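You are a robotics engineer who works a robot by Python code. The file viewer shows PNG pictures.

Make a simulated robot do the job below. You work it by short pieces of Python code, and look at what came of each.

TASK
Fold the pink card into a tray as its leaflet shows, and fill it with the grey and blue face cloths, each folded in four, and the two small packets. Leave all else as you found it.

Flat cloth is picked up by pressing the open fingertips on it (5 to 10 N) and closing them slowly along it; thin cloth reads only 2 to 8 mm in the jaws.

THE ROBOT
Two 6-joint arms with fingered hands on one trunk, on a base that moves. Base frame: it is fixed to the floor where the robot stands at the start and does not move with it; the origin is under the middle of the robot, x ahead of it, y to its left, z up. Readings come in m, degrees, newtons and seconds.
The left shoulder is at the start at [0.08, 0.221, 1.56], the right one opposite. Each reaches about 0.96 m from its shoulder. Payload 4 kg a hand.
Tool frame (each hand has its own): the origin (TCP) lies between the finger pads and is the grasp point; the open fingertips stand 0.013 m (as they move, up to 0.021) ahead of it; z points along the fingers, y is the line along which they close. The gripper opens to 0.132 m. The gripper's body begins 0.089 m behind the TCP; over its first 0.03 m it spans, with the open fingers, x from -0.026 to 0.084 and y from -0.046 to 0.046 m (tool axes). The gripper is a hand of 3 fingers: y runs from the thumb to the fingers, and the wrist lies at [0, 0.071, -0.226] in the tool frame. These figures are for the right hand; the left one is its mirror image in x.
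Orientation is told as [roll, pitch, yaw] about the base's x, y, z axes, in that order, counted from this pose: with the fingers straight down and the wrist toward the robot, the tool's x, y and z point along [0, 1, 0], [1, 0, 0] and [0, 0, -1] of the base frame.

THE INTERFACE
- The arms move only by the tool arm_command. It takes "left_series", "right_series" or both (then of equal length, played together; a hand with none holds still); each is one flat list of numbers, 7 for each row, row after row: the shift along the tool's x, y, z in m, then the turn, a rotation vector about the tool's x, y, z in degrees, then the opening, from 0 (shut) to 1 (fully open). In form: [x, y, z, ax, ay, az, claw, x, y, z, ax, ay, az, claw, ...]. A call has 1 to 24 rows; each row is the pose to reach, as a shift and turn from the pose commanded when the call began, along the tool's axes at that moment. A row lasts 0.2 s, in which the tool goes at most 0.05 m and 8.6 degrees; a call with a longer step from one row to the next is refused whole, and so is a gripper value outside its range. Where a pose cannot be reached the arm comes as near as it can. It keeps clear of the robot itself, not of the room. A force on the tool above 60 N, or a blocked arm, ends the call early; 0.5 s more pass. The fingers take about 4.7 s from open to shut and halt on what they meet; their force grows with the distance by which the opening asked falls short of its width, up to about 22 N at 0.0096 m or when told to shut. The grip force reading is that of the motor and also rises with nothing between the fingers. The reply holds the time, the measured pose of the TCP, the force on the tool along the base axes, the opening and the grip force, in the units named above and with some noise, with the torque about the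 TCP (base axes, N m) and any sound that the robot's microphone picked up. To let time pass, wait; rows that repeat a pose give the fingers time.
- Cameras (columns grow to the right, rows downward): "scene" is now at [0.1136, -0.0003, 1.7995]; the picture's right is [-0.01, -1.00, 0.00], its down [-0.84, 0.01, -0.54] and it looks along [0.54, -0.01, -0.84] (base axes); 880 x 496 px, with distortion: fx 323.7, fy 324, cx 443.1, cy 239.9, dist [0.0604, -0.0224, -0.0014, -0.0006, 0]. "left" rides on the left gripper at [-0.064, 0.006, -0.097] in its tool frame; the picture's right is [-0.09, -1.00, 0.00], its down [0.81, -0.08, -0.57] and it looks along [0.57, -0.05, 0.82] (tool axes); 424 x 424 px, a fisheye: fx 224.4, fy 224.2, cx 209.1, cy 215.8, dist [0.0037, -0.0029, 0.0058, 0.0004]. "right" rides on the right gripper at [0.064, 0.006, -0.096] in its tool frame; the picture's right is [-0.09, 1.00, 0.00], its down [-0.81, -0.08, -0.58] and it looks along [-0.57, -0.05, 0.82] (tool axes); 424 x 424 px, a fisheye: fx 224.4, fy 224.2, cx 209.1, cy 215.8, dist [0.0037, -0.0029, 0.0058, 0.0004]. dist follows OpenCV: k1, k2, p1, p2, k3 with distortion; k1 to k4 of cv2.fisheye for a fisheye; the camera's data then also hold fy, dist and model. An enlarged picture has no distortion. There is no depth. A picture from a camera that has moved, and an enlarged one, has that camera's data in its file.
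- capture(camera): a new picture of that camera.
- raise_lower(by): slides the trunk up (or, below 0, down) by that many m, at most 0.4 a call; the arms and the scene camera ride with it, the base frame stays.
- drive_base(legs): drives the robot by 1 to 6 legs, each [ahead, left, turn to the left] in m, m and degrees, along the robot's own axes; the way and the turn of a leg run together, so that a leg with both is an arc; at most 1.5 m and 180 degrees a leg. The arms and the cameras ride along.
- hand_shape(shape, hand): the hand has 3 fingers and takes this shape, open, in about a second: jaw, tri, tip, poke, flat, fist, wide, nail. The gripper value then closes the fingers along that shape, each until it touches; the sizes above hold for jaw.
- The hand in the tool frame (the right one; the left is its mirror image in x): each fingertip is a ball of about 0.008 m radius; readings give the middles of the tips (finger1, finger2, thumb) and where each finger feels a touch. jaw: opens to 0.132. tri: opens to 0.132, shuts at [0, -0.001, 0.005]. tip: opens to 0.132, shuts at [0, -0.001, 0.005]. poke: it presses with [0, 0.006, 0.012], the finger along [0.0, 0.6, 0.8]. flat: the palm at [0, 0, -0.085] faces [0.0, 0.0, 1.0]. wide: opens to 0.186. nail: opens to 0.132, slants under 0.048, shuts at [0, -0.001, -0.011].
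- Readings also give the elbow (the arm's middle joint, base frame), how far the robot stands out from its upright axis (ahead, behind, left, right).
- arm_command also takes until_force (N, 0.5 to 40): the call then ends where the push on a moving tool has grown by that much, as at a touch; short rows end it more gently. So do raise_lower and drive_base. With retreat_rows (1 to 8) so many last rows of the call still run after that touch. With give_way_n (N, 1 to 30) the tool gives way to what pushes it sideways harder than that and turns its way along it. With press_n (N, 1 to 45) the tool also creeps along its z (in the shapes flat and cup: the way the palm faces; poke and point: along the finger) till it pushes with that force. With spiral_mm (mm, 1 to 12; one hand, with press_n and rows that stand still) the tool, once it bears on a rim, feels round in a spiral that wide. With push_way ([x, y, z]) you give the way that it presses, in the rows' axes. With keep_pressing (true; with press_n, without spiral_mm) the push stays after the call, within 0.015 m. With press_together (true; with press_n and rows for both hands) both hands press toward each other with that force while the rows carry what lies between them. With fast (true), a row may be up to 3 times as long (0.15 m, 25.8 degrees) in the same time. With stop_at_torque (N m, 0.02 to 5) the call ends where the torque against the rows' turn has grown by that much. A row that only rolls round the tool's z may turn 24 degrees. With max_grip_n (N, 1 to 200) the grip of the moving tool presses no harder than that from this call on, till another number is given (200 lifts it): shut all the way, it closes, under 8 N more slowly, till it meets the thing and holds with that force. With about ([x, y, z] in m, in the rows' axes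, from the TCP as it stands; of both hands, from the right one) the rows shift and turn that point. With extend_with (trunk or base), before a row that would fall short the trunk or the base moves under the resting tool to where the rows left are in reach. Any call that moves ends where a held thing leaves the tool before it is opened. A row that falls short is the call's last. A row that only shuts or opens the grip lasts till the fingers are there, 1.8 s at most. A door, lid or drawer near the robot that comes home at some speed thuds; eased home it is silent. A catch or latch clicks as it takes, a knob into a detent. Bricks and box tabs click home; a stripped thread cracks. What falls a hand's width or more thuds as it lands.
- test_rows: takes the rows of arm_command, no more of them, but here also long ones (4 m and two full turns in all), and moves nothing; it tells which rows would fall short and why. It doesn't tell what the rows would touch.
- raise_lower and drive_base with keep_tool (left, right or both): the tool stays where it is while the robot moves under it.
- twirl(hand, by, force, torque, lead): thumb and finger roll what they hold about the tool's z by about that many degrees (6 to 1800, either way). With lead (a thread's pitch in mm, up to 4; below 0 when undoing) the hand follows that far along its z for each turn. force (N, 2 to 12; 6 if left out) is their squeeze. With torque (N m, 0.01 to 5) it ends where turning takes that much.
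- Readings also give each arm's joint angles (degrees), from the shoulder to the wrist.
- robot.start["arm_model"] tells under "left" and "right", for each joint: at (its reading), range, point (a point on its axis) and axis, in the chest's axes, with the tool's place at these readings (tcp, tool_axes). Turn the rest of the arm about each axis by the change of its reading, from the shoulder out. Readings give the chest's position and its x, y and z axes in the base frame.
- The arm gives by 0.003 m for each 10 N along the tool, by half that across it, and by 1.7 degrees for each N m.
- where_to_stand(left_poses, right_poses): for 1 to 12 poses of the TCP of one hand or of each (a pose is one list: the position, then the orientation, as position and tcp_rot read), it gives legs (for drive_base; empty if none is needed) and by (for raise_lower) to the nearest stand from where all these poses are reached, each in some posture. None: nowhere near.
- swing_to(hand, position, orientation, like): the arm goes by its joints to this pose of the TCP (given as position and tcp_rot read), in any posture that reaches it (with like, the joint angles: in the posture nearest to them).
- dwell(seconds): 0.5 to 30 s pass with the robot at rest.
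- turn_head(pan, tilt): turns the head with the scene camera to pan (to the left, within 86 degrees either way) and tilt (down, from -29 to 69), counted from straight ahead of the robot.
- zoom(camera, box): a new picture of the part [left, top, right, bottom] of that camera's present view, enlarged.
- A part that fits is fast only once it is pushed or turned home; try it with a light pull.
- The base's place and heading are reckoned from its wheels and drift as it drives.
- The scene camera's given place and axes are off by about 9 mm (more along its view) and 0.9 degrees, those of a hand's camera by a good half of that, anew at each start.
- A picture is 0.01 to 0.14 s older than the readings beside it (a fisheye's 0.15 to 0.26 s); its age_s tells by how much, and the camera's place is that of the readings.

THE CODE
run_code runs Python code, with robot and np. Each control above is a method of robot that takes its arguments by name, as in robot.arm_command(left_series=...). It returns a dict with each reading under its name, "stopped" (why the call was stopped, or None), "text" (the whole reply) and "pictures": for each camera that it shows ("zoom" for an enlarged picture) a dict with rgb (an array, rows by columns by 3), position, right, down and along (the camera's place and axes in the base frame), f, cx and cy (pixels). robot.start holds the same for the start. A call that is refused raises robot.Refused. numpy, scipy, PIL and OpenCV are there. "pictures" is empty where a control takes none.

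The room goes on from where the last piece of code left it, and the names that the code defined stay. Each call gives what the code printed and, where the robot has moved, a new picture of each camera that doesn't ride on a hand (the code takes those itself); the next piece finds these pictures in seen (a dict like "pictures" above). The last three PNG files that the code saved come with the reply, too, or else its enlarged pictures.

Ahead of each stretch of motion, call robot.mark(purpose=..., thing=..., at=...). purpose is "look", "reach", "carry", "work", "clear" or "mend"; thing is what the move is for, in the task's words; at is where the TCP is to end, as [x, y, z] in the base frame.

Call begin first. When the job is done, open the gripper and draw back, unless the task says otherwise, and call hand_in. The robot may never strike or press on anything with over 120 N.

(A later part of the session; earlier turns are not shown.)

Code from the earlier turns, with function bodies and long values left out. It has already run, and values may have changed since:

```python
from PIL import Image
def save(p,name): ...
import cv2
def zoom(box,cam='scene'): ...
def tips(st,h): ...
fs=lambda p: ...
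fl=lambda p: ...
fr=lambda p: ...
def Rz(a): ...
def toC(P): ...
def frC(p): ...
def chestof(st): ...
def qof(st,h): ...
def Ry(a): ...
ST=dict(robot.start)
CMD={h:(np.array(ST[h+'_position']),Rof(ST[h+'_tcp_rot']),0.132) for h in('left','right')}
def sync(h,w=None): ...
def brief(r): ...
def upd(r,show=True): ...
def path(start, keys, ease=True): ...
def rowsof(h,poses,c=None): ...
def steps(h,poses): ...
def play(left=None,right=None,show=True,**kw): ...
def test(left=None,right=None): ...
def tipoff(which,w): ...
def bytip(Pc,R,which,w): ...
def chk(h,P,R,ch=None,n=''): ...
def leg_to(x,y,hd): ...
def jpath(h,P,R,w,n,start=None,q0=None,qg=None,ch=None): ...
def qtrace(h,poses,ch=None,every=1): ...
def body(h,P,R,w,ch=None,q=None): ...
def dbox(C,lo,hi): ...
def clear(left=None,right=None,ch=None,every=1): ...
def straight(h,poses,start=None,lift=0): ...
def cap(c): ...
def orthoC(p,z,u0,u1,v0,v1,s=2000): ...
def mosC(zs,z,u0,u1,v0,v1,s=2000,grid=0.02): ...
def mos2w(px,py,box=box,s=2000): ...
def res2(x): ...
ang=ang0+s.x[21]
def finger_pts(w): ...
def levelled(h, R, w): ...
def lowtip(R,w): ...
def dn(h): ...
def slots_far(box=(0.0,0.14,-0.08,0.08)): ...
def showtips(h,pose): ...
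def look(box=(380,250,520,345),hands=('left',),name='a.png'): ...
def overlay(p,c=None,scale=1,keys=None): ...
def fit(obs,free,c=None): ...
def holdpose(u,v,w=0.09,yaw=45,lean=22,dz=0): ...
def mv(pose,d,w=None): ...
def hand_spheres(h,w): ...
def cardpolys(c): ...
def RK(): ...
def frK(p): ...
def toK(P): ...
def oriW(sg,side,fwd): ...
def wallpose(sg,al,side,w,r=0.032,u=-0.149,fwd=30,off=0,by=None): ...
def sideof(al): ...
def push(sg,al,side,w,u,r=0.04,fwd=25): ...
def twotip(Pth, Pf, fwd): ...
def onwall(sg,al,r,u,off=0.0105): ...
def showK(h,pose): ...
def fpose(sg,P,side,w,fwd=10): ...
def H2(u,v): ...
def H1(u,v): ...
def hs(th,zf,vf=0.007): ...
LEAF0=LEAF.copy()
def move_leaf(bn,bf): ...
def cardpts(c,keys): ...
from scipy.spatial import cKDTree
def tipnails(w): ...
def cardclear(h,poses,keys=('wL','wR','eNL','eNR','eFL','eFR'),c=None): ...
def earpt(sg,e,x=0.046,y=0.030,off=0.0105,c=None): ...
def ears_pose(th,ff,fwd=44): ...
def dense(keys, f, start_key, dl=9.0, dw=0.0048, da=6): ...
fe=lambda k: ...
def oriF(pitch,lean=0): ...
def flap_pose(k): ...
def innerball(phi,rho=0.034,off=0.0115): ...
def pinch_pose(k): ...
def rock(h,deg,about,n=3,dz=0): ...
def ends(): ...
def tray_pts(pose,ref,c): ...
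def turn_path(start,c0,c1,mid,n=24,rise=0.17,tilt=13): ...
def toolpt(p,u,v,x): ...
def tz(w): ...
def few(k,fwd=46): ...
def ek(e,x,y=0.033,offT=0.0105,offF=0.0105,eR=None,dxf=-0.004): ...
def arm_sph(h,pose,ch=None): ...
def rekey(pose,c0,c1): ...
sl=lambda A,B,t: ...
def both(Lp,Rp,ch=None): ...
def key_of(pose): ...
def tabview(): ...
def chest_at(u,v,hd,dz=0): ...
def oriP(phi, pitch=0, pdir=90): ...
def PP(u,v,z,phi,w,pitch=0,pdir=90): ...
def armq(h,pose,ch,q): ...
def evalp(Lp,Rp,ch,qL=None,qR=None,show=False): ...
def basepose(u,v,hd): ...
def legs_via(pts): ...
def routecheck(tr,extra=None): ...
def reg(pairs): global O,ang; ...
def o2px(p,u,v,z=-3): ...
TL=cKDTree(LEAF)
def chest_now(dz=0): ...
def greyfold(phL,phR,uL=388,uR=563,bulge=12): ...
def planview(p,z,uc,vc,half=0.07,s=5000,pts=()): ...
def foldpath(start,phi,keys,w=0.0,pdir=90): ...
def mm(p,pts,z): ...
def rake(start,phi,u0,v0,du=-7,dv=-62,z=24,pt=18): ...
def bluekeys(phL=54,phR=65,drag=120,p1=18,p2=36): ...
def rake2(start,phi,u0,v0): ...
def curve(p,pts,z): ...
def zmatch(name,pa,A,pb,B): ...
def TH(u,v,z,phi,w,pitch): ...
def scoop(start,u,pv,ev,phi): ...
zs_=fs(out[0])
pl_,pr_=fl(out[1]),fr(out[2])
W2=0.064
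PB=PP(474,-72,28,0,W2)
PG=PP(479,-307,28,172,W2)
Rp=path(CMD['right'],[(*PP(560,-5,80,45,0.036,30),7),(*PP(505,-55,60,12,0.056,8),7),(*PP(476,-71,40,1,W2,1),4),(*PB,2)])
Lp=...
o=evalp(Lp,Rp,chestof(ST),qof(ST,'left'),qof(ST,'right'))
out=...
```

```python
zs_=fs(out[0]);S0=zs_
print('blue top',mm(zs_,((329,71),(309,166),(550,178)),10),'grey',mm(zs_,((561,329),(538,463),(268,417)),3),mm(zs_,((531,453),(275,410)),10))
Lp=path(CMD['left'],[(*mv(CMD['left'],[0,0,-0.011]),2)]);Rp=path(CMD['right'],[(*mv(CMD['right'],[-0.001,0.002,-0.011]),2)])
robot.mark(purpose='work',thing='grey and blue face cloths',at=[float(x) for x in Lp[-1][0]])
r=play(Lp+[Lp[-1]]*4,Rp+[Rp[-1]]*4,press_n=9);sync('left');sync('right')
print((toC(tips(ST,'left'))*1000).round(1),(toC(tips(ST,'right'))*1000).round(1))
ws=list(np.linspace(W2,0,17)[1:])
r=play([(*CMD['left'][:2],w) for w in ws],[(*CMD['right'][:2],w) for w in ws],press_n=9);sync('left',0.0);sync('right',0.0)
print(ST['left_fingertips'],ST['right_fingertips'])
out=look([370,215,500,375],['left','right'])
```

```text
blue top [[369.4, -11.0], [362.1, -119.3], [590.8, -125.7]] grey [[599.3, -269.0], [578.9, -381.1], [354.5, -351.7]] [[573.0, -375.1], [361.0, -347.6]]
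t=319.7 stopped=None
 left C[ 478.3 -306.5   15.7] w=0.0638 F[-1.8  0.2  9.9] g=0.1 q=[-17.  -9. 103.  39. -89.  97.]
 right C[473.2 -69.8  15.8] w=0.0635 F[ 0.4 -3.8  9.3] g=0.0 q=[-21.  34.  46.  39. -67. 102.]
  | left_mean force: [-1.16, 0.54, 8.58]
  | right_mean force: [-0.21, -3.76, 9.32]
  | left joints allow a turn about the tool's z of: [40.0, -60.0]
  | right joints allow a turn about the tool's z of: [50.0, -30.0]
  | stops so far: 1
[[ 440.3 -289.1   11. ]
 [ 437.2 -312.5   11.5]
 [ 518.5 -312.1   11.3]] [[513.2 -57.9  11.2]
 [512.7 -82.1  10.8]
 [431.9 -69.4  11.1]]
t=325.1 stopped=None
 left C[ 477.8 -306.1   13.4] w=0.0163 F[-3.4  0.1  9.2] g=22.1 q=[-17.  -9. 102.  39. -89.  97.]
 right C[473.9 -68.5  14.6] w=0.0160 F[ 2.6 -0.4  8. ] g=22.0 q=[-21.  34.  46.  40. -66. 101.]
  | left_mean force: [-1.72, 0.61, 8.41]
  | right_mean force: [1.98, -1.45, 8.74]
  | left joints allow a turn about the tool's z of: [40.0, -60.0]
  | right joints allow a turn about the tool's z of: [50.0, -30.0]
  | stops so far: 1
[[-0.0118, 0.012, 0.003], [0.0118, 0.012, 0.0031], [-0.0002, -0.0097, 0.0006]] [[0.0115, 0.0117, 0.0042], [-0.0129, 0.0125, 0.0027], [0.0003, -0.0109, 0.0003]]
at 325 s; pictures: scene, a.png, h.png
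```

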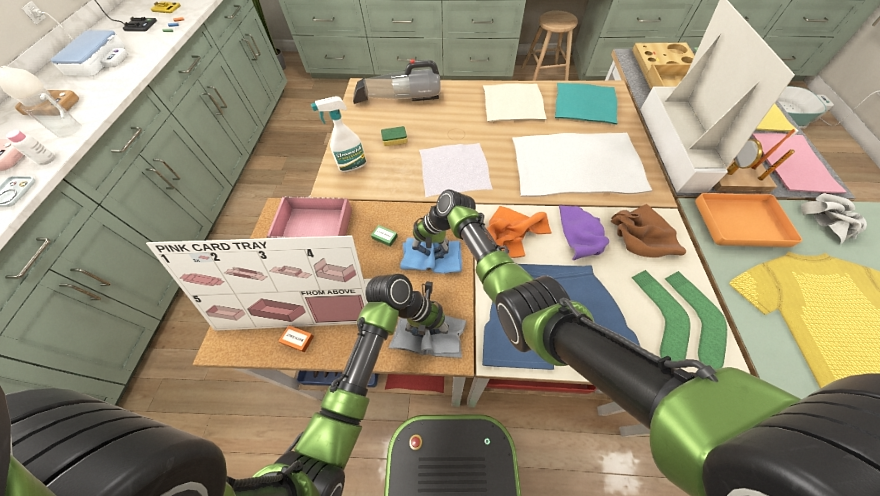

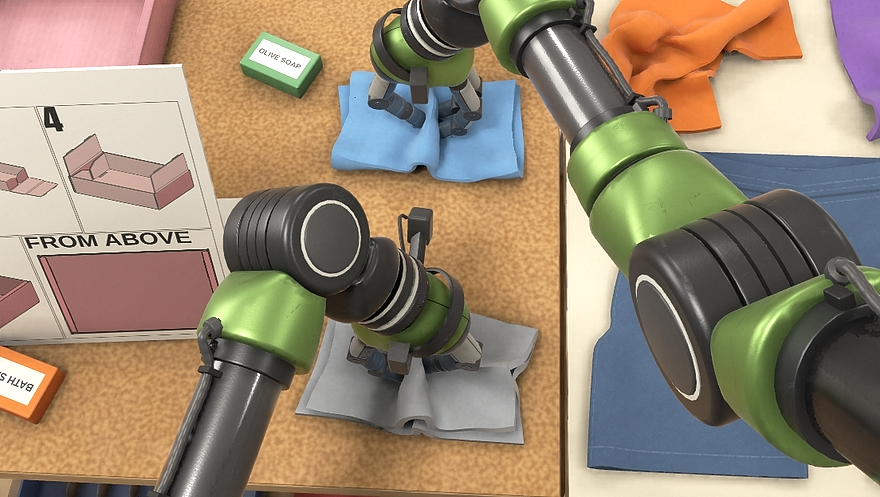

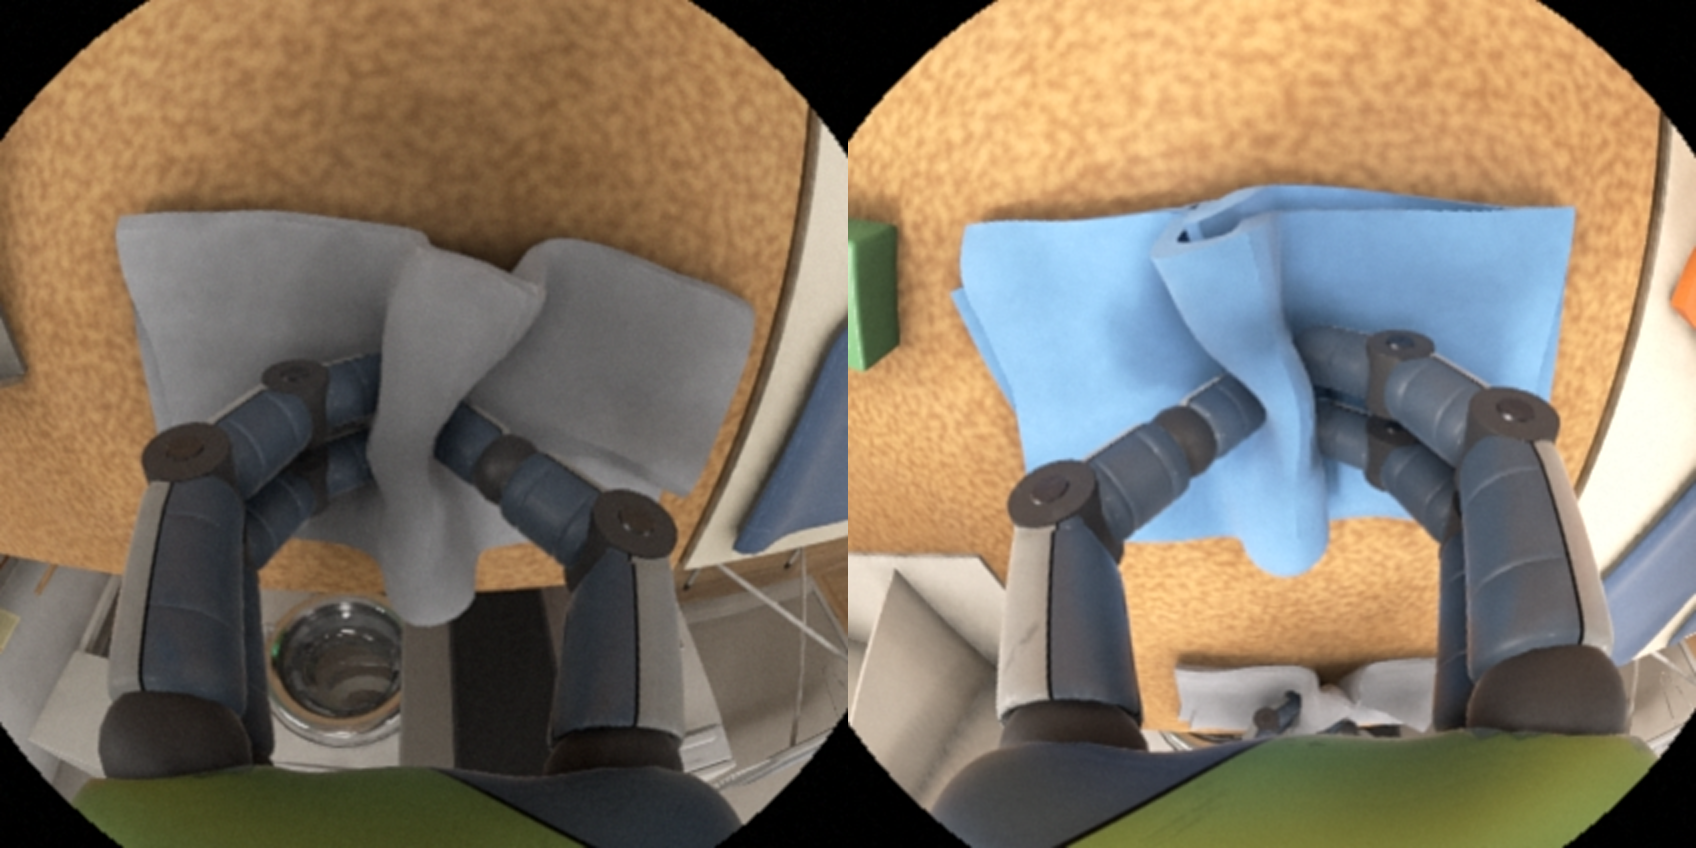

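```python
Lp=path(CMD['left'],[(*mv(CMD['left'],[0,0,0.115]),9)]);Rp=path(CMD['right'],[(*mv(CMD['right'],[0,0,0.115]),9)])
o=evalp(Lp,Rp,chestof(ST),qof(ST,'left'),qof(ST,'right'));print(o[:,0].round(),o[:,7].round(),o[:,3:5].max())
robot.mark(purpose='work',thing='grey and blue face cloths',at=[float(x) for x in Lp[-1][0]])
if o[:,3:5].max()<2: r=play(Lp,Rp)
sync('left',0.0);sync('right',0.0)
out=look([370,190,500,375],['left','right'])
```

```text
[66. 69. 73. 76. 80. 84. 88. 93. 96.] [ -90.  -92.  -94.  -95.  -97.  -99. -101. -103. -104.] 1.518931758067745e-08
t=328.2 stopped=None
 left C[ 477.4 -306.1  123.7] w=0.0145 F[ 0.4  0.5 -0.2] g=22.3 q=[ -17.   -7.  119.   41. -103.  109.]
 right C[474.4 -68.7 125.7] w=0.0155 F[-0.2 -0.5 -0.2] g=21.4 q=[-21.  31.  70.  36. -83. 115.]
  | left joints allow a turn about the tool's z of: [20.0, -60.0]
  | right joints allow a turn about the tool's z of: [50.0, -90.0]
  | stops so far: 1
at 329 s; pictures: scene, a.png, h.png
```

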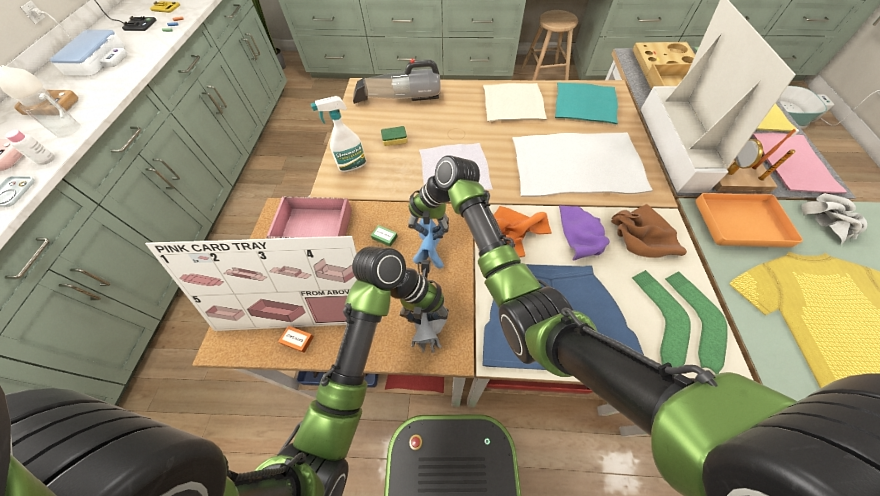

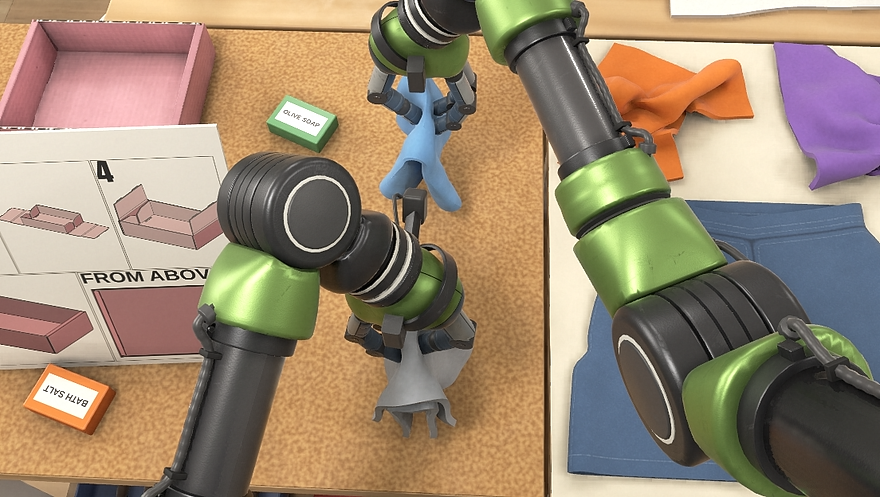

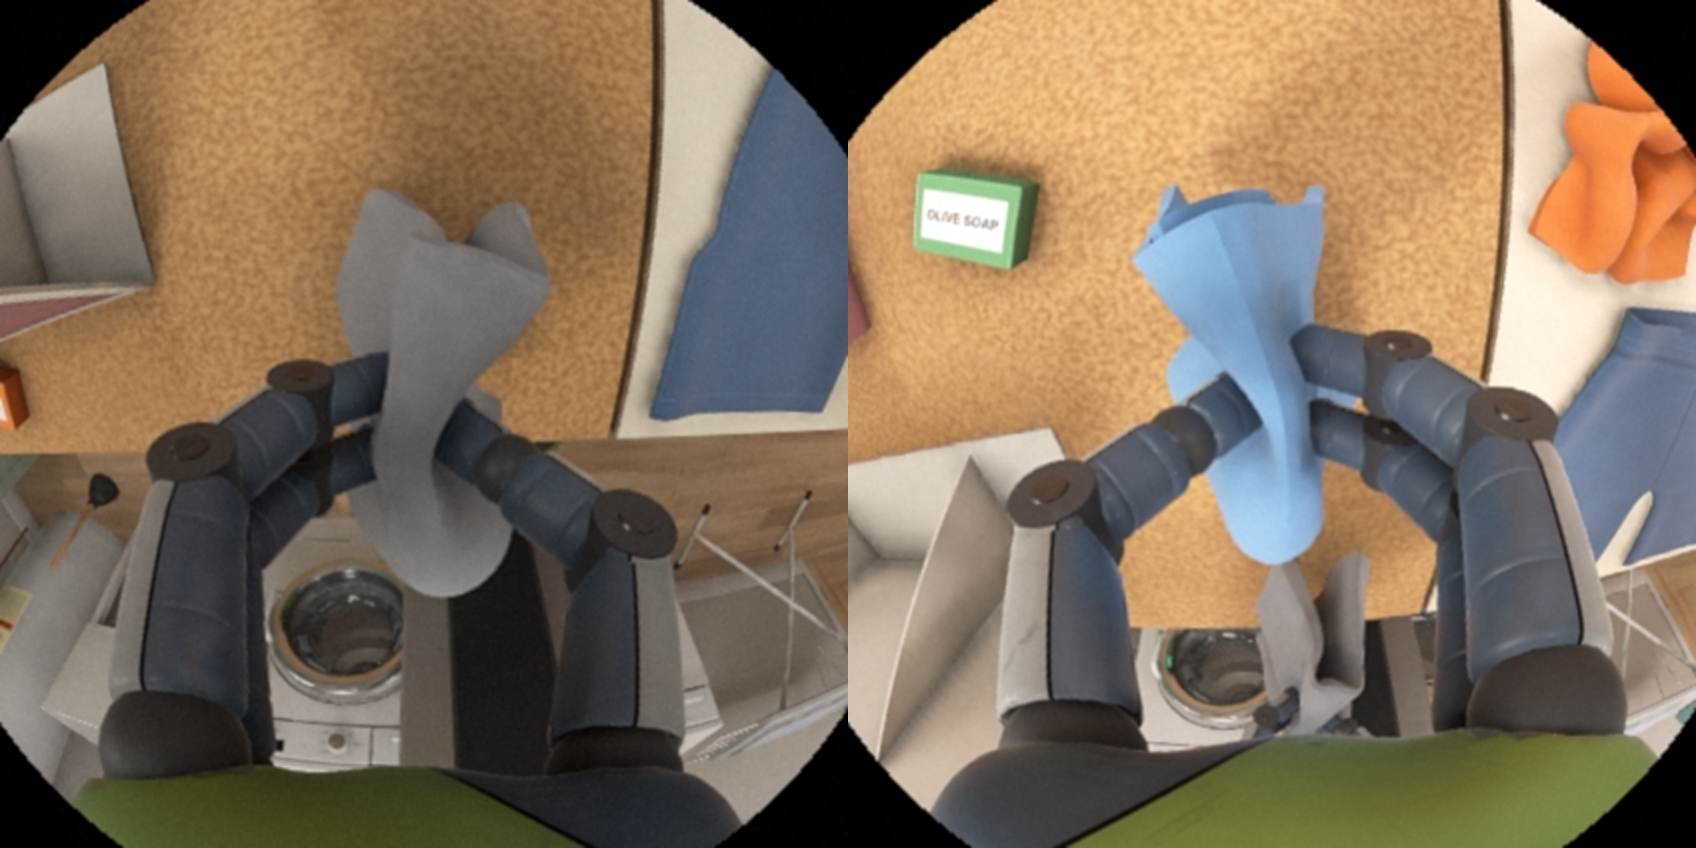

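```python
bu,bv=toC([*ST['robot x, y, heading'][:2],0])[:2];hd=ST['robot x, y, heading'][2]-ang
def rel(ahead,left,z,yaw,pitch,w=0.0,b=None):
    u0,v0,h=b or (bu,bv,hd);d=Rz(h)@np.array([ahead,left,0]);return PP((u0+d[0])*1000,(v0+d[1])*1000,z,h+yaw,w,pitch,h)
TLp=rel(0.42,0.10,150,0,52);TRp=rel(0.36,-0.135,150,0,55)
Lp=path(CMD['left'],[(*PP(462,-290,140,135,0,30),8),(*TLp,9)])
Rp=path(CMD['right'],[(*PP(600,-150,150,40,0,30),8),(*TRp,9)])
o=evalp(Lp,Rp,chestof(ST),qof(ST,'left'),qof(ST,'right'),True);print(steps('left',Lp),steps('right',Rp))
# front stand check
dz0=ST['chest position'][2]-1.5104
LEAFR=LEAF0+np.array([0.011,0.003,0])
for b in((-0.41,0.0),(-0.41,-0.04),(-0.44,0.0)):
    ch=chest_at(*b,0,dz0);print(b)
    for n,h,p,q0 in(('layL0','left',PP(170,23,110,0,0,50,0),[-30,0,100,-20,-90,0]),('layL1','left',PP(70,23,30,0,0,48,0),[-30,0,100,-20,-90,0]),('layR0','right',PP(170,23,125,0,0,50,0),[-30,0,100,20,-90,0]),('layR1','right',PP(70,23,55,0,0,48,0),[-30,0,100,20,-90,0]),
                    ('soapL','left',PP(308,-5,12,67,0.07,35,-23),[-10,40,40,20,-60,60]),('saltR','right',PP(135,-345,12,-110,0.07,20,-20),[0,20,60,-20,-80,90]),('saltR2','right',PP(135,-345,12,-20,0.09,15,-20),[0,20,60,0,-100,20])):
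        B,q,e=armq(h,p,ch,np.array(q0,float));C=toC(B[:,:3]);print('  ',n,q.round(),round(e),'leaf',round(1000*(TL.query(C)[0]-B[:,3]).min()),'restored',round(1000*(cKDTree(LEAFR).query(C)[0]-B[:,3]).min()),'spray',round(1000*(dbox(C,[0.07,0.25,0],[0.17,0.35,0.27])-B[:,3]).min()))
```

```text
leafL leafR arms eL eR | L q3 q4 q5 q6 | R q3 q4 q5 q6
[[  98  156   83    0    0  120   40 -104  106   72   36  -85  112]
 [ 107  160   79    0    0  121   38 -105  101   79   35  -89  106]
 [ 113  168   73    0    0  123   36 -105   95   85   34  -92  101]
 [ 114  178   71    0    0  124   34 -106   90   91   33  -96   95]
 [ 113  191   72    0    0  126   33 -106   84   97   32  -98   89]
 [ 112  205   65    0    0  127   31 -105   77  102   31 -100   83]
 [ 110  219   62    0    0  128   29 -105   71  107   29 -102   76]
 [ 108  222   62    0    0  129   27 -104   64  112   28 -102   69]
 [ 108  222   56    0    0  130   23 -105   60  115   25 -104   64]
 [ 107  225   54    0    0  130   19 -105   57  119   21 -105   58]
 [ 105  232   57    0    0  130   15 -105   52  122   16 -105   53]
 [ 104  241   46    0    0  131   11 -105   48  126   12 -104   47]
 [ 102  254   36    0    0  131    7 -104   44  129    8 -102   42]
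 [ 101  270   36    0    0  131    3 -103   40  132    4 -100   38]
 [  99  288   47    0    0  131    0 -102   36  135   -1  -96   34]
 [  96  307   65    0    0  131   -4 -100   31  137   -6  -92   33]
 [  94  319   78    0    0  131   -6  -99   29  137   -8  -90   33]]
(np.float64(0.004432470595651858), np.float64(6.221179250299738)) (np.float64(0.024162217332622908), np.float64(6.726308456302011))
(-0.41, 0.0)
   layL0 [-28.   7.  97.  -5. -95.  27.] 0 leaf 168 restored 140 spray 167
   layL1 [-35.  -6.  99.  -4. -87.  35.] 0 leaf 150 restored 113 spray 192
   layR0 [-33.  11.  95.  -5. -97.  32.] 0 leaf 74 restored 40 spray 139
   layR1 [-41.  -1.  98.  -5. -91.  41.] 0 leaf 105 restored 76 spray 157
   soapL [-11.  36.  34.  56. -60.  40.] 0 leaf 121 restored 104 spray 53
   saltR [ 24.   4.  87.  42. -78.  74.] 0 leaf -3 restored 19 spray 527
   saltR2 [  15.   18.   72.    2. -115.    6.] 0 leaf -8 restored 16 spray 497
(-0.41, -0.04)
   layL0 [-23.   4. 100.  -4. -96.  22.] 0 leaf 168 restored 140 spray 169
   layL1 [-29.  -9. 102.  -4. -86.  29.] 0 leaf 150 restored 113 spray 192
   layR0 [-37.  14.  90.  -6. -96.  36.] 0 leaf 55 restored 24 spray 139
   layR1 [-45.   3.  94.  -6. -91.  45.] 0 leaf 90 restored 63 spray 157
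   soapL [ -7.  34.  38.  55. -65.  39.] 0 leaf 121 restored 104 spray 64
   saltR [ 18.   2.  89.  41. -75.  79.] 0 leaf -3 restored 19 spray 527
   saltR2 [  10.   17.   74.    4. -116.   11.] 0 leaf -8 restored 16 spray 503
(-0.44, 0.0)
   layL0 [-26.  11.  92.  -4. -94.  25.] 0 leaf 168 restored 140 spray 169
   layL1 [-32.  -2.  95.  -4. -86.  32.] 0 leaf 150 restored 113 spray 192
   layR0 [-31.  15.  89.  -5. -96.  30.] 0 leaf 83 restored 49 spray 139
   layR1 [-38.   2.  94.  -5. -90.  38.] 0 leaf 115 restored 84 spray 157
   soapL [-11.  48.  12.  61. -54.  29.] 9 leaf 121 restored 104 spray 64
   saltR [ 22.   8.  81.  42. -76.  75.] 0 leaf -3 restored 19 spray 527
   saltR2 [  14.   23.   64.    3. -113.    6.] 0 leaf -8 restored 16 spray 502
at 329 s; pictures: none, as the robot has not moved
```

```python
import inspect
p=cap('scene');save(p,'a.png')
print(ST['robot x, y, heading'],ST['trunk travel left (down, up)'],ST['head pan, tilt'],bu,bv,hd)
print(steps('left',Lp),steps('right',Rp))
evalp(Lp,Rp,chest_now(),qof(ST,'left'),qof(ST,'right'),True)
for a,b in zip(Lp,Rp): print((toC(a[0])*1000).round(),(toC(b[0])*1000).round())
```

```text
[1.1025, -0.379, 81.4] [-0.728, 0.112] [-0.8, 56.8] 0.5536255151313414 -0.6839776641266745 92.6333036877137
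(np.float64(0.004432470595651858), np.float64(6.221179250299738)) (np.float64(0.024162217332622908), np.float64(6.726308456302011))
leafL leafR arms eL eR | L q3 q4 q5 q6 | R q3 q4 q5 q6
[[  98  156   83    0    0  120   40 -104  106   72   36  -85  112]
 [ 107  160   79    0    0  121   38 -105  101   79   35  -89  106]
 [ 113  168   73    0    0  123   36 -105   95   85   34  -92  101]
 [ 114  178   71    0    0  124   34 -106   90   91   33  -96   95]
 [ 113  191   72    0    0  126   33 -106   84   97   32  -98   89]
 [ 112  205   65    0    0  127   31 -105   77  102   31 -100   83]
 [ 110  219   62    0    0  128   29 -105   71  107   29 -102   76]
 [ 108  222   62    0    0  129   27 -104   64  112   28 -102   69]
 [ 108  222   56    0    0  130   23 -105   60  115   25 -104   64]
 [ 107  225   54    0    0  130   19 -105   57  119   21 -105   58]
 [ 105  232   57    0    0  130   15 -105   52  122   16 -105   53]
 [ 104  241   46    0    0  131   11 -105   48  126   12 -104   47]
 [ 102  254   36    0    0  131    7 -104   44  129    8 -102   42]
 [ 101  270   36    0    0  131    3 -103   40  132    4 -100   38]
 [  99  288   47    0    0  131    0 -102   36  135   -1  -96   34]
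 [  96  307   65    0    0  131   -4 -100   31  137   -6  -92   33]
 [  94  319   78    0    0  131   -6  -99   29  137   -8  -90   33]]
[ 476. -305.  126.] [486. -73. 129.]
[ 475. -303.  129.] [506. -81. 134.]
[ 473. -302.  132.] [525. -90. 139.]
[ 471. -300.  135.] [ 543. -100.  144.]
[ 469. -298.  138.] [ 560. -111.  148.]
[ 467. -296.  140.] [ 576. -124.  151.]
[ 464. -294.  142.] [ 589. -137.  153.]
[ 462. -292.  144.] [ 600. -152.  154.]
[ 459. -290.  146.] [ 610. -167.  154.]
[ 456. -288.  147.] [ 620. -184.  154.]
[ 453. -286.  148.] [ 630. -202.  154.]
[ 450. -283.  150.] [ 639. -221.  154.]
[ 447. -281.  151.] [ 648. -241.  154.]
[ 444. -279.  152.] [ 656. -263.  154.]
[ 440. -276.  153.] [ 663. -285.  153.]
[ 437. -274.  153.] [ 669. -308.  153.]
[ 435. -272.  153.] [ 672. -322.  153.]
at 330 s; pictures: a.png
```

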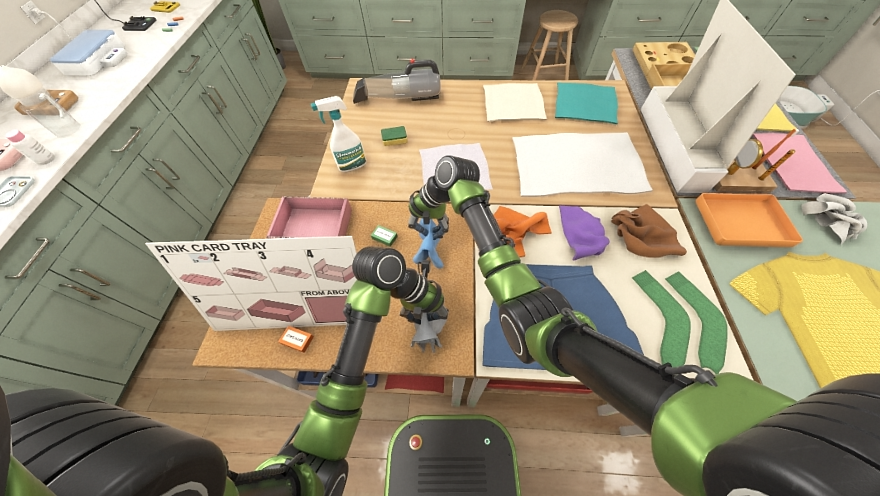

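```python
robot.mark(purpose="carry",thing="grey and blue face cloths",at=[float(x) for x in Lp[-1][0]])
r=play(Lp,Rp)
legs,tr=legs_via([(0.10,-0.775,0),(-0.595,-0.72,0),(-0.595,-0.05,0),(-0.41,0.0,0)])
print(np.round(legs,3));routecheck(tr)
z=zoom([330,200,620,400]);save(z,'a.png')
```

```text
t=333.5 stopped=None
 left C[ 435.3 -272.3  153.4] w=0.0110 F[-0.6 -1.5  1.5] g=22.4 q=[-31. -22. 131.  -6. -99.  29.]
 right C[ 672.8 -321.9  153.9] w=0.0150 F[0.5 0.3 0.7] g=21.5 q=[-34. -35. 138.  -8. -90.  32.]
  | left joints allow a turn about the tool's z of: [210.0, -120.0]
  | right joints allow a turn about the tool's z of: [120.0, -220.0]
  | stops so far: 1
[[ -0.424   0.296 -92.633]
 [ -0.695   0.055   0.   ]
 [  0.      0.67    0.   ]
 [  0.185   0.05    0.   ]]
u v hd | arms-leaf arms-table base-table base-washer base-cabinet
[[ 507 -741   79  157  129   54  199 1233]
 [ 449 -787   66  216  129   63  121 1127]
 [ 382 -817   53  272  135   74   77 1031]
 [ 310 -832   40  309  158   87   68  948]
 [ 236 -829   26  284  197  100   97  884]
 [ 165 -810   13  243  230  114  160  843]
 [ 100 -775    0  201  212  128  255  825]
 [   1 -767    0  182  209  120  263  726]
 [ -99 -759    0  174  207  112  271  626]
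 [-198 -751    0  191  217  104  279  527]
 [-297 -744    0  240  258   97  286  428]
 [-396 -736    0  301  257   96  294  329]
 [-496 -728    0  322  250  157  302  229]
 [-595 -720    0  327  251  245  310  130]
 [-595 -624    0  239  186  234  406  130]
 [-595 -529    0  155  149  234  501  130]
 [-595 -433    0   86  147  234  597  130]
 [-595 -337    0   70  147  234  693  130]
 [-595 -241    0  115  147  234  789  130]
 [-595 -146    0  130  147  234  884  130]
 [-595  -50    0  142  147  234  980  130]
 [-569  -43    0  121  139  208  987  156]
 [-542  -36    0  102  134  181  994  183]
 [-516  -29    0   88  129  155 1001  209]
 [-489  -21    0   79  129  128 1009  236]
 [-463  -14    0   74  128  102 1016  262]
 [-436   -7    0   76  127   75 1023  289]
 [-410    0    0   73  127   49 1030  315]]
at 334 s; pictures: scene, a.png
```

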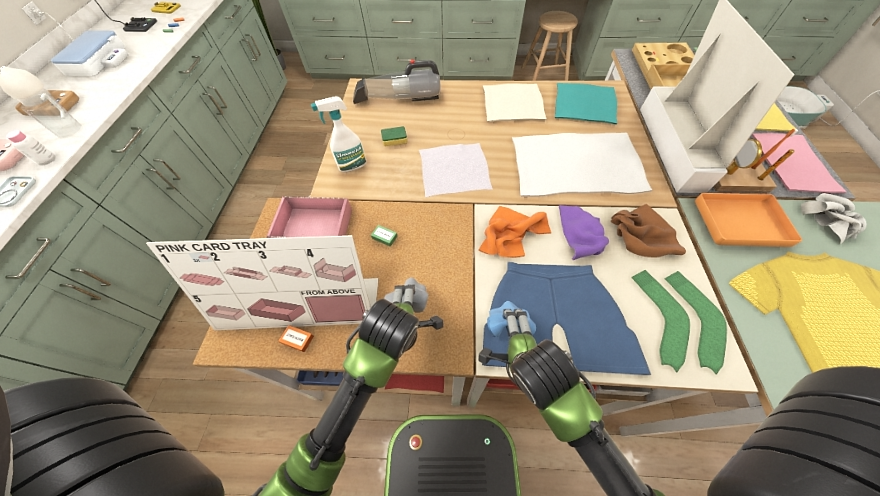

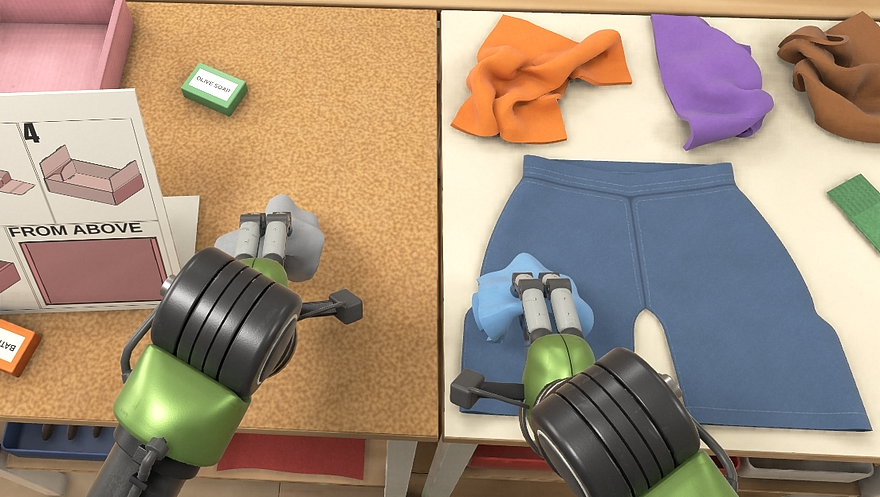

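```python
o=look((370,265,560,355),('left','right'))
```

```text
at 338 s; pictures: a.png, h.png
```

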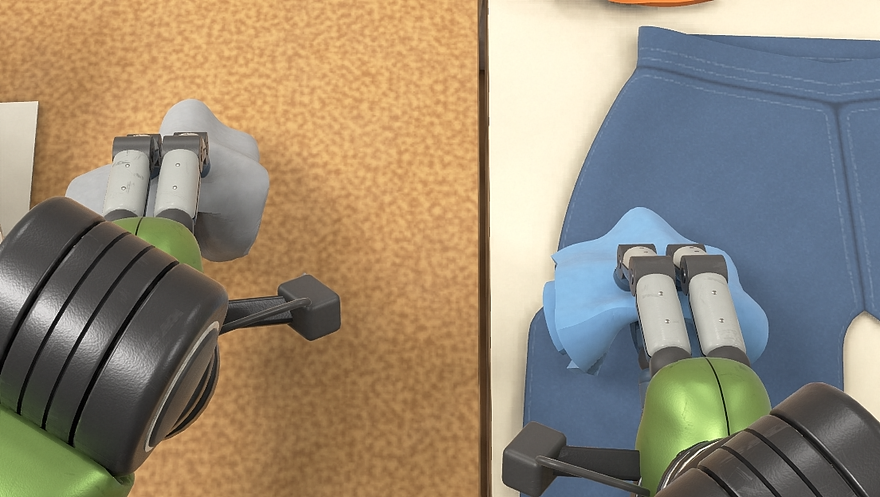

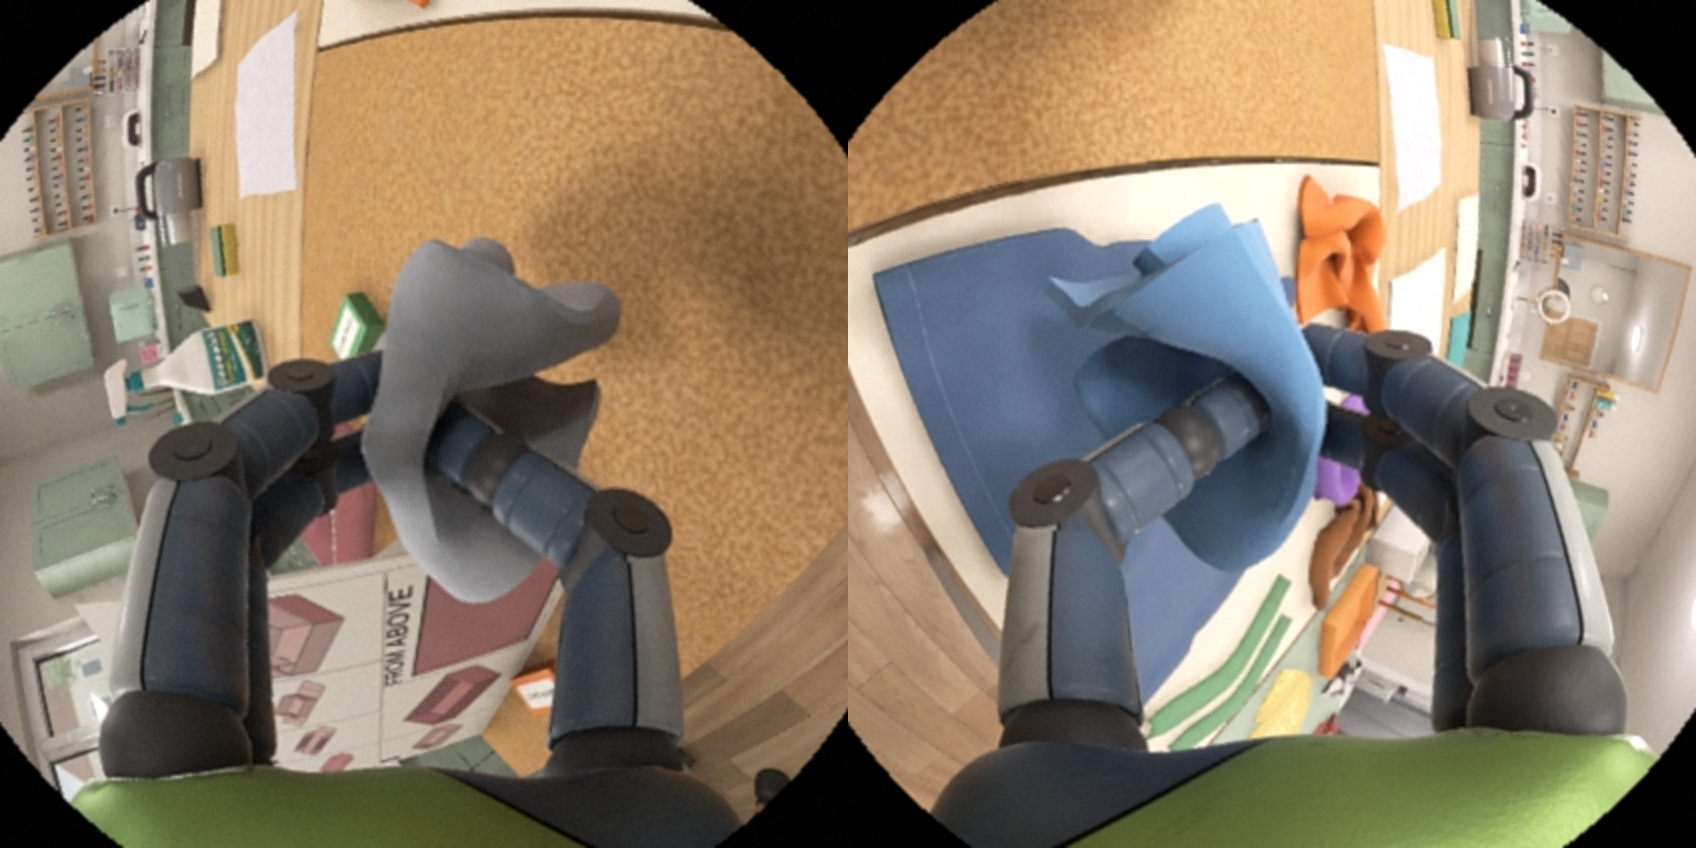

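```python
legs,tr=legs_via([(0.10,-0.78,0),(-0.60,-0.725,0)])
print(np.round(legs,3))
robot.mark(purpose="carry",thing="grey and blue face cloths",at=[float(x) for x in frC([-0.18,-0.625,0.15])])
r=upd(robot.drive_base(legs=legs))
print(ST['robot x, y, heading'],toC([*ST['robot x, y, heading'][:2],0]),ST['robot x, y, heading'][2]-ang)
```

```text
[[ -0.428   0.293 -92.633]
 [ -0.7     0.055   0.   ]]
t=345.7 stopped=None
 left C[-186.5 -627.9  152.9] w=0.0105 F[-1.6  0.3  1.6] g=22.1 q=[-31. -22. 131.  -6. -99.  30.]
 right C[-240.6 -864.2  153. ] w=0.0145 F[ 0.5 -0.   1. ] g=21.8 q=[-34. -35. 138.  -8. -90.  33.]
  | stops so far: 1
  | cut short: leg 1
[-0.0381, -0.2103, -9.9] [-0.59798649 -0.74070362 -0.843     ] 1.3333036877137054
at 346 s; pictures: scene
```

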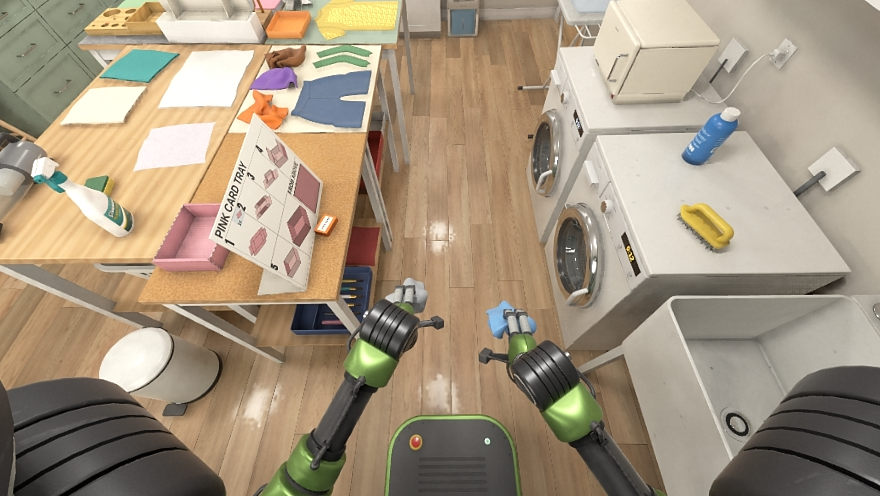

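```python
print(r['text'][:1500])
z1=zoom([120,200,380,330]);z2=zoom([230,100,400,200]);z3=zoom([230,230,380,320])
im=mosC([z1,z2,z3],-0.003,-0.18,0.66,-0.48,0.22,s=1400,grid=0.02);Image.fromarray(im).save('a.png')
```

```text
time_s: 345.7
left_position: [0.3875, -0.1798, 0.9959]
left_tcp_rot: [0.0, -52.3, -9.8]
left_wrist_force: [-1.5, 0.6, 1.6]
left_torque: [-0.03, 0.04, 0.08]
left_gripper_width: 0.0105
left_grip_force: 22.1
left_shape: wide
left_fingertips: [[-0.0124, 0.0095, 0.0044], [0.0116, 0.0104, 0.0041], [-0.0002, -0.0078, 0.0004]]
left_joint angles: [-31.0, -21.7, 0.0, 131.0, -6.4, -98.6, 29.5]
left_elbow: [-0.002, 0.063, 1.113]
right_position: [0.2884, -0.4011, 0.996]
right_tcp_rot: [0.2, -54.9, -9.9]
right_wrist_force: [0.5, -0.1, 1.0]
right_torque: [0.01, 0.17, 0.05]
right_gripper_width: 0.0145
right_grip_force: 21.8
right_shape: jaw
right_fingertips: [[0.0113, 0.0109, 0.0041], [-0.0121, 0.0123, 0.0042], [0.0, -0.0086, 0.0011]]
right_joint angles: [-33.9, -35.4, 0.0, 137.7, -8.3, -89.8, 33.0]
right_elbow: [-0.168, -0.517, 1.148]
trunk travel left (down, up): [-0.728, 0.112]
robot x, y, heading: [-0.0381, -0.2103, -9.9]
stands out: [0.44, 0.29, 0.35, 0.4]
chest position: [-0.037, -0.2101, 1.4754]
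chest axes: [[0.9856, -0.169, -0.0017], [0.169, 0.9856, 0.0003], [0.0017, -0.0006, 1.0]]
head pan, tilt: [-0.8, 56.8]
stops so far: 1
cut short: leg 1
at 346 s; pictures: a.png
```

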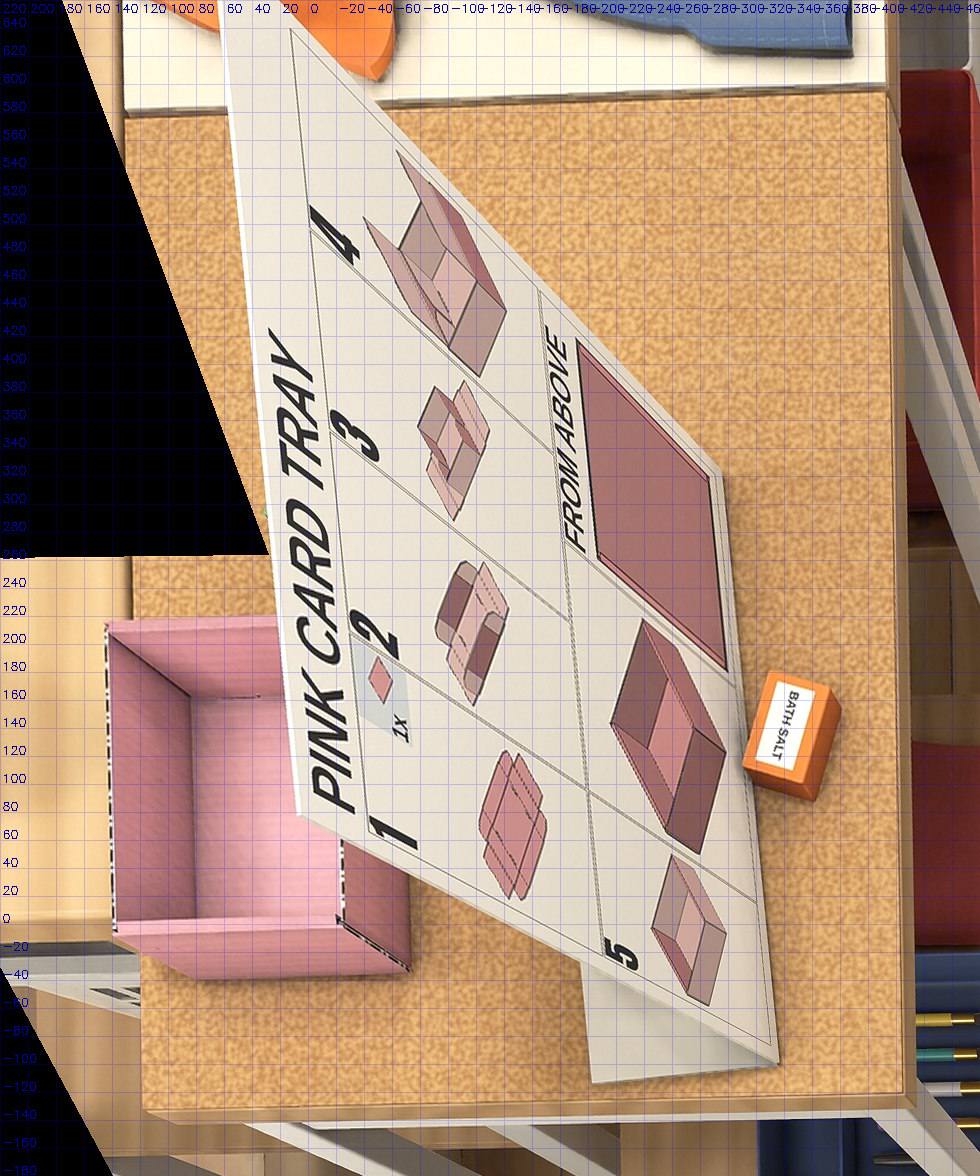

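```python
reg([((590,143),(575.7,130.7)),((590,-403),(594.3,-412)),((-121,141),(-132,118.6)),((-121,-405),(-120,-425.7))])
LEAF=move_leaf([-0.099,-0.320],[0.318,-0.289])
from scipy.spatial import cKDTree
TL=cKDTree(LEAF)
for h in('left','right'): sync(h,0.0)
print(toC([*ST['robot x, y, heading'][:2],0]),ST['robot x, y, heading'][2]-ang)
ex=np.array([[*(CMD[h][0]-[0,0,0.03]),0.06] for h in('left','right')])
legs,tr=legs_via([(-0.60,-0.12,0),(-0.41,0.0,0)])
print(np.round(legs,3));routecheck(tr,ex)
im=mosC([z1,z2,z3],-0.003,-0.18,0.66,-0.48,0.22,s=1400,grid=0.02);Image.fromarray(im).save('a.png')
```

```text
turn 1.15 shift [ -7.6 -20.8] res [[3.7, 3.3], [-3.9, 0.1], [0.6, -0.9], [-0.4, -2.5]]
[-0.60473225 -0.70787814 -0.843     ] 0.1834187394418212
[[ 0.006  0.588 -0.183]
 [ 0.19   0.12   0.   ]]
u v hd | arms-leaf arms-table base-table base-washer base-cabinet
[[-604 -624    0  185  121  244  405  120]
 [-604 -540    0  113   84  243  489  121]
 [-603 -456    0   51   81  242  574  122]
 [-602 -372    0   27   80  241  658  122]
 [-602 -288    0   65   80  240  742  123]
 [-601 -204    0   94   79  240  826  124]
 [-600 -120    0   86   79  239  910  125]
 [-573 -103    0   64   69  212  927  152]
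 [-546  -86    0   47   63  185  944  179]
 [-519  -69    0   38   63  158  961  206]
 [-491  -51    0   38   63  130  979  234]
 [-464  -34    0   46   63  103  996  261]
 [-437  -17    0   38   63   76 1013  288]
 [-410    0    0   39   63   49 1030  315]]
at 346 s; pictures: a.png
```

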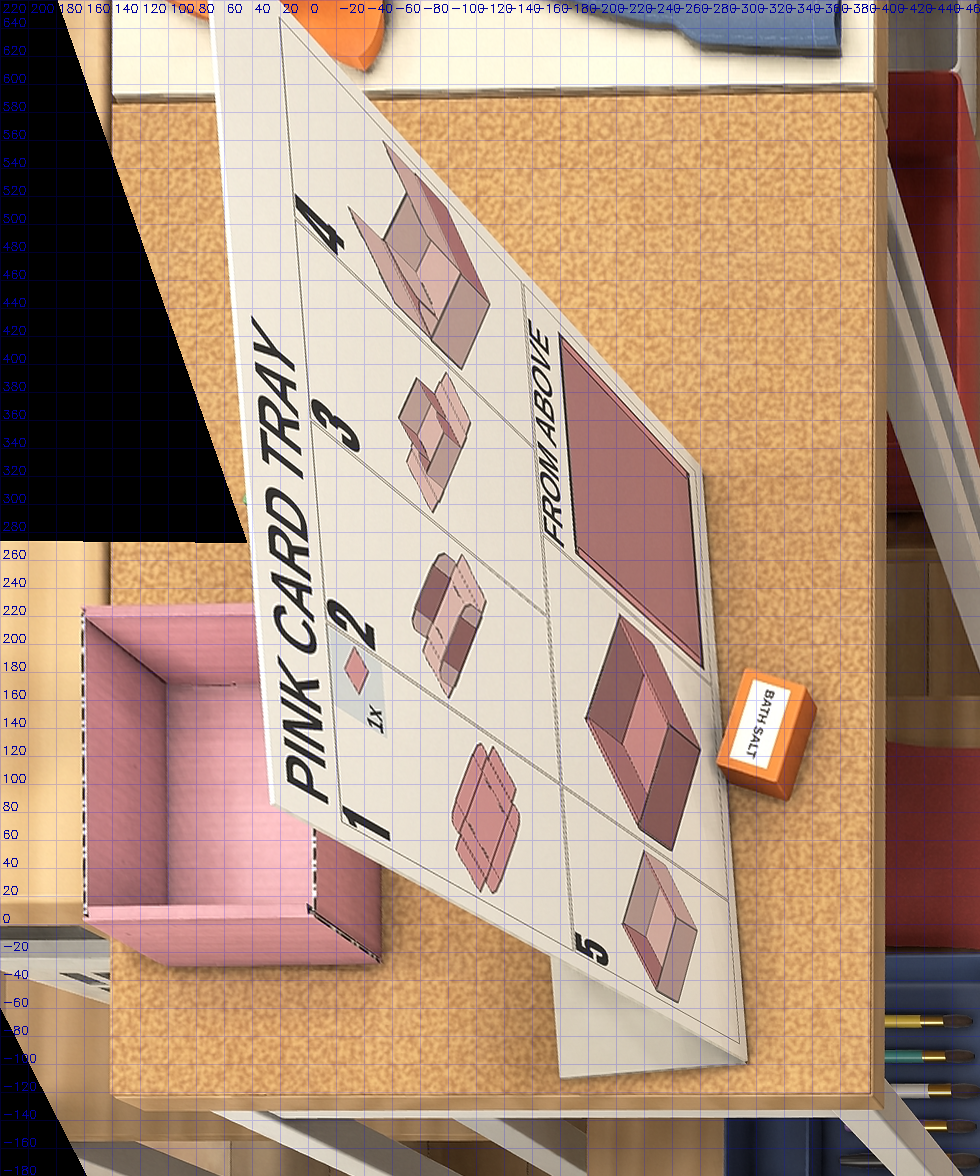

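```python
legs,tr=legs_via([(-0.608,-0.10,0),(-0.418,0.0,0)])
print(np.round(legs,3))
robot.mark(purpose="carry",thing="grey and blue face cloths",at=[float(x) for x in frC([0.0,0.10,0.15])])
r=upd(robot.drive_base(legs=legs))
print(ST['robot x, y, heading'],toC([*ST['robot x, y, heading'][:2],0]),ST['robot x, y, heading'][2]-ang)
```

```text
[[-0.002  0.608 -0.183]
 [ 0.19   0.1    0.   ]]
t=351.4 stopped=None
 left C[-12.2 102.9 152.8] w=0.0105 F[-1.3  0.5  2. ] g=21.8 q=[-31. -22. 131.  -6. -99.  30.]
 right C[ -68.1 -133.1  153. ] w=0.0145 F[-0.2 -0.6  0.4] g=21.9 q=[-34. -35. 138.  -8. -90.  33.]
  | stops so far: 1
[0.2583, 0.4491, -9.2] [-0.42835942 -0.00676906 -0.843     ] 0.8834187394418223
at 351 s; pictures: scene
```

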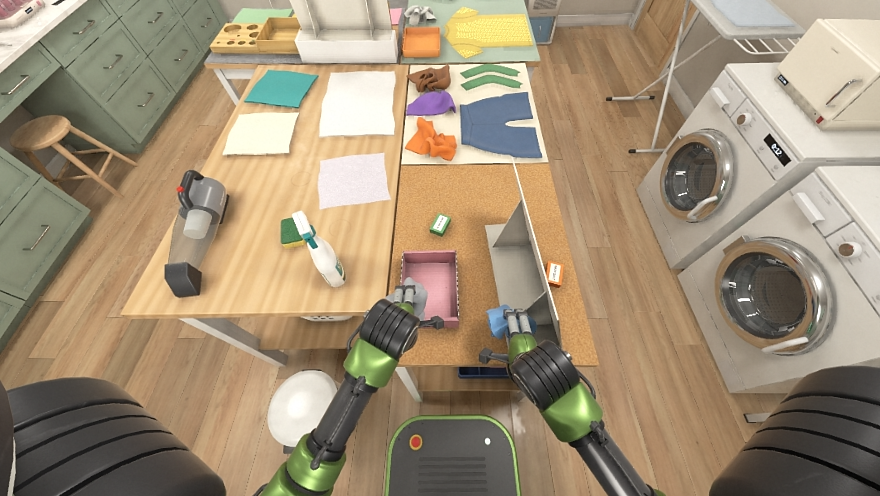

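```python
z1=zoom([370,150,520,240]);z2=zoom([470,150,620,240]);z3=zoom([370,220,520,305]);z4=zoom([470,220,620,305]);z5=zoom([370,290,520,380]);z6=zoom([470,290,620,380])
ZS=[z1,z2,z3,z4,z5,z6]
im=mosC(ZS,-0.003,-0.18,0.66,-0.48,0.22,s=1500,grid=0.02);Image.fromarray(im).save('a.png')
pl=cap('left');pr=cap('right');Image.fromarray(np.hstack([cv2.resize(p['rgb'],None,fx=2,fy=2,interpolation=cv2.INTER_CUBIC) for p in(pl,pr)])).save('h.png')
```

```text
at 352 s; pictures: a.png, h.png
```

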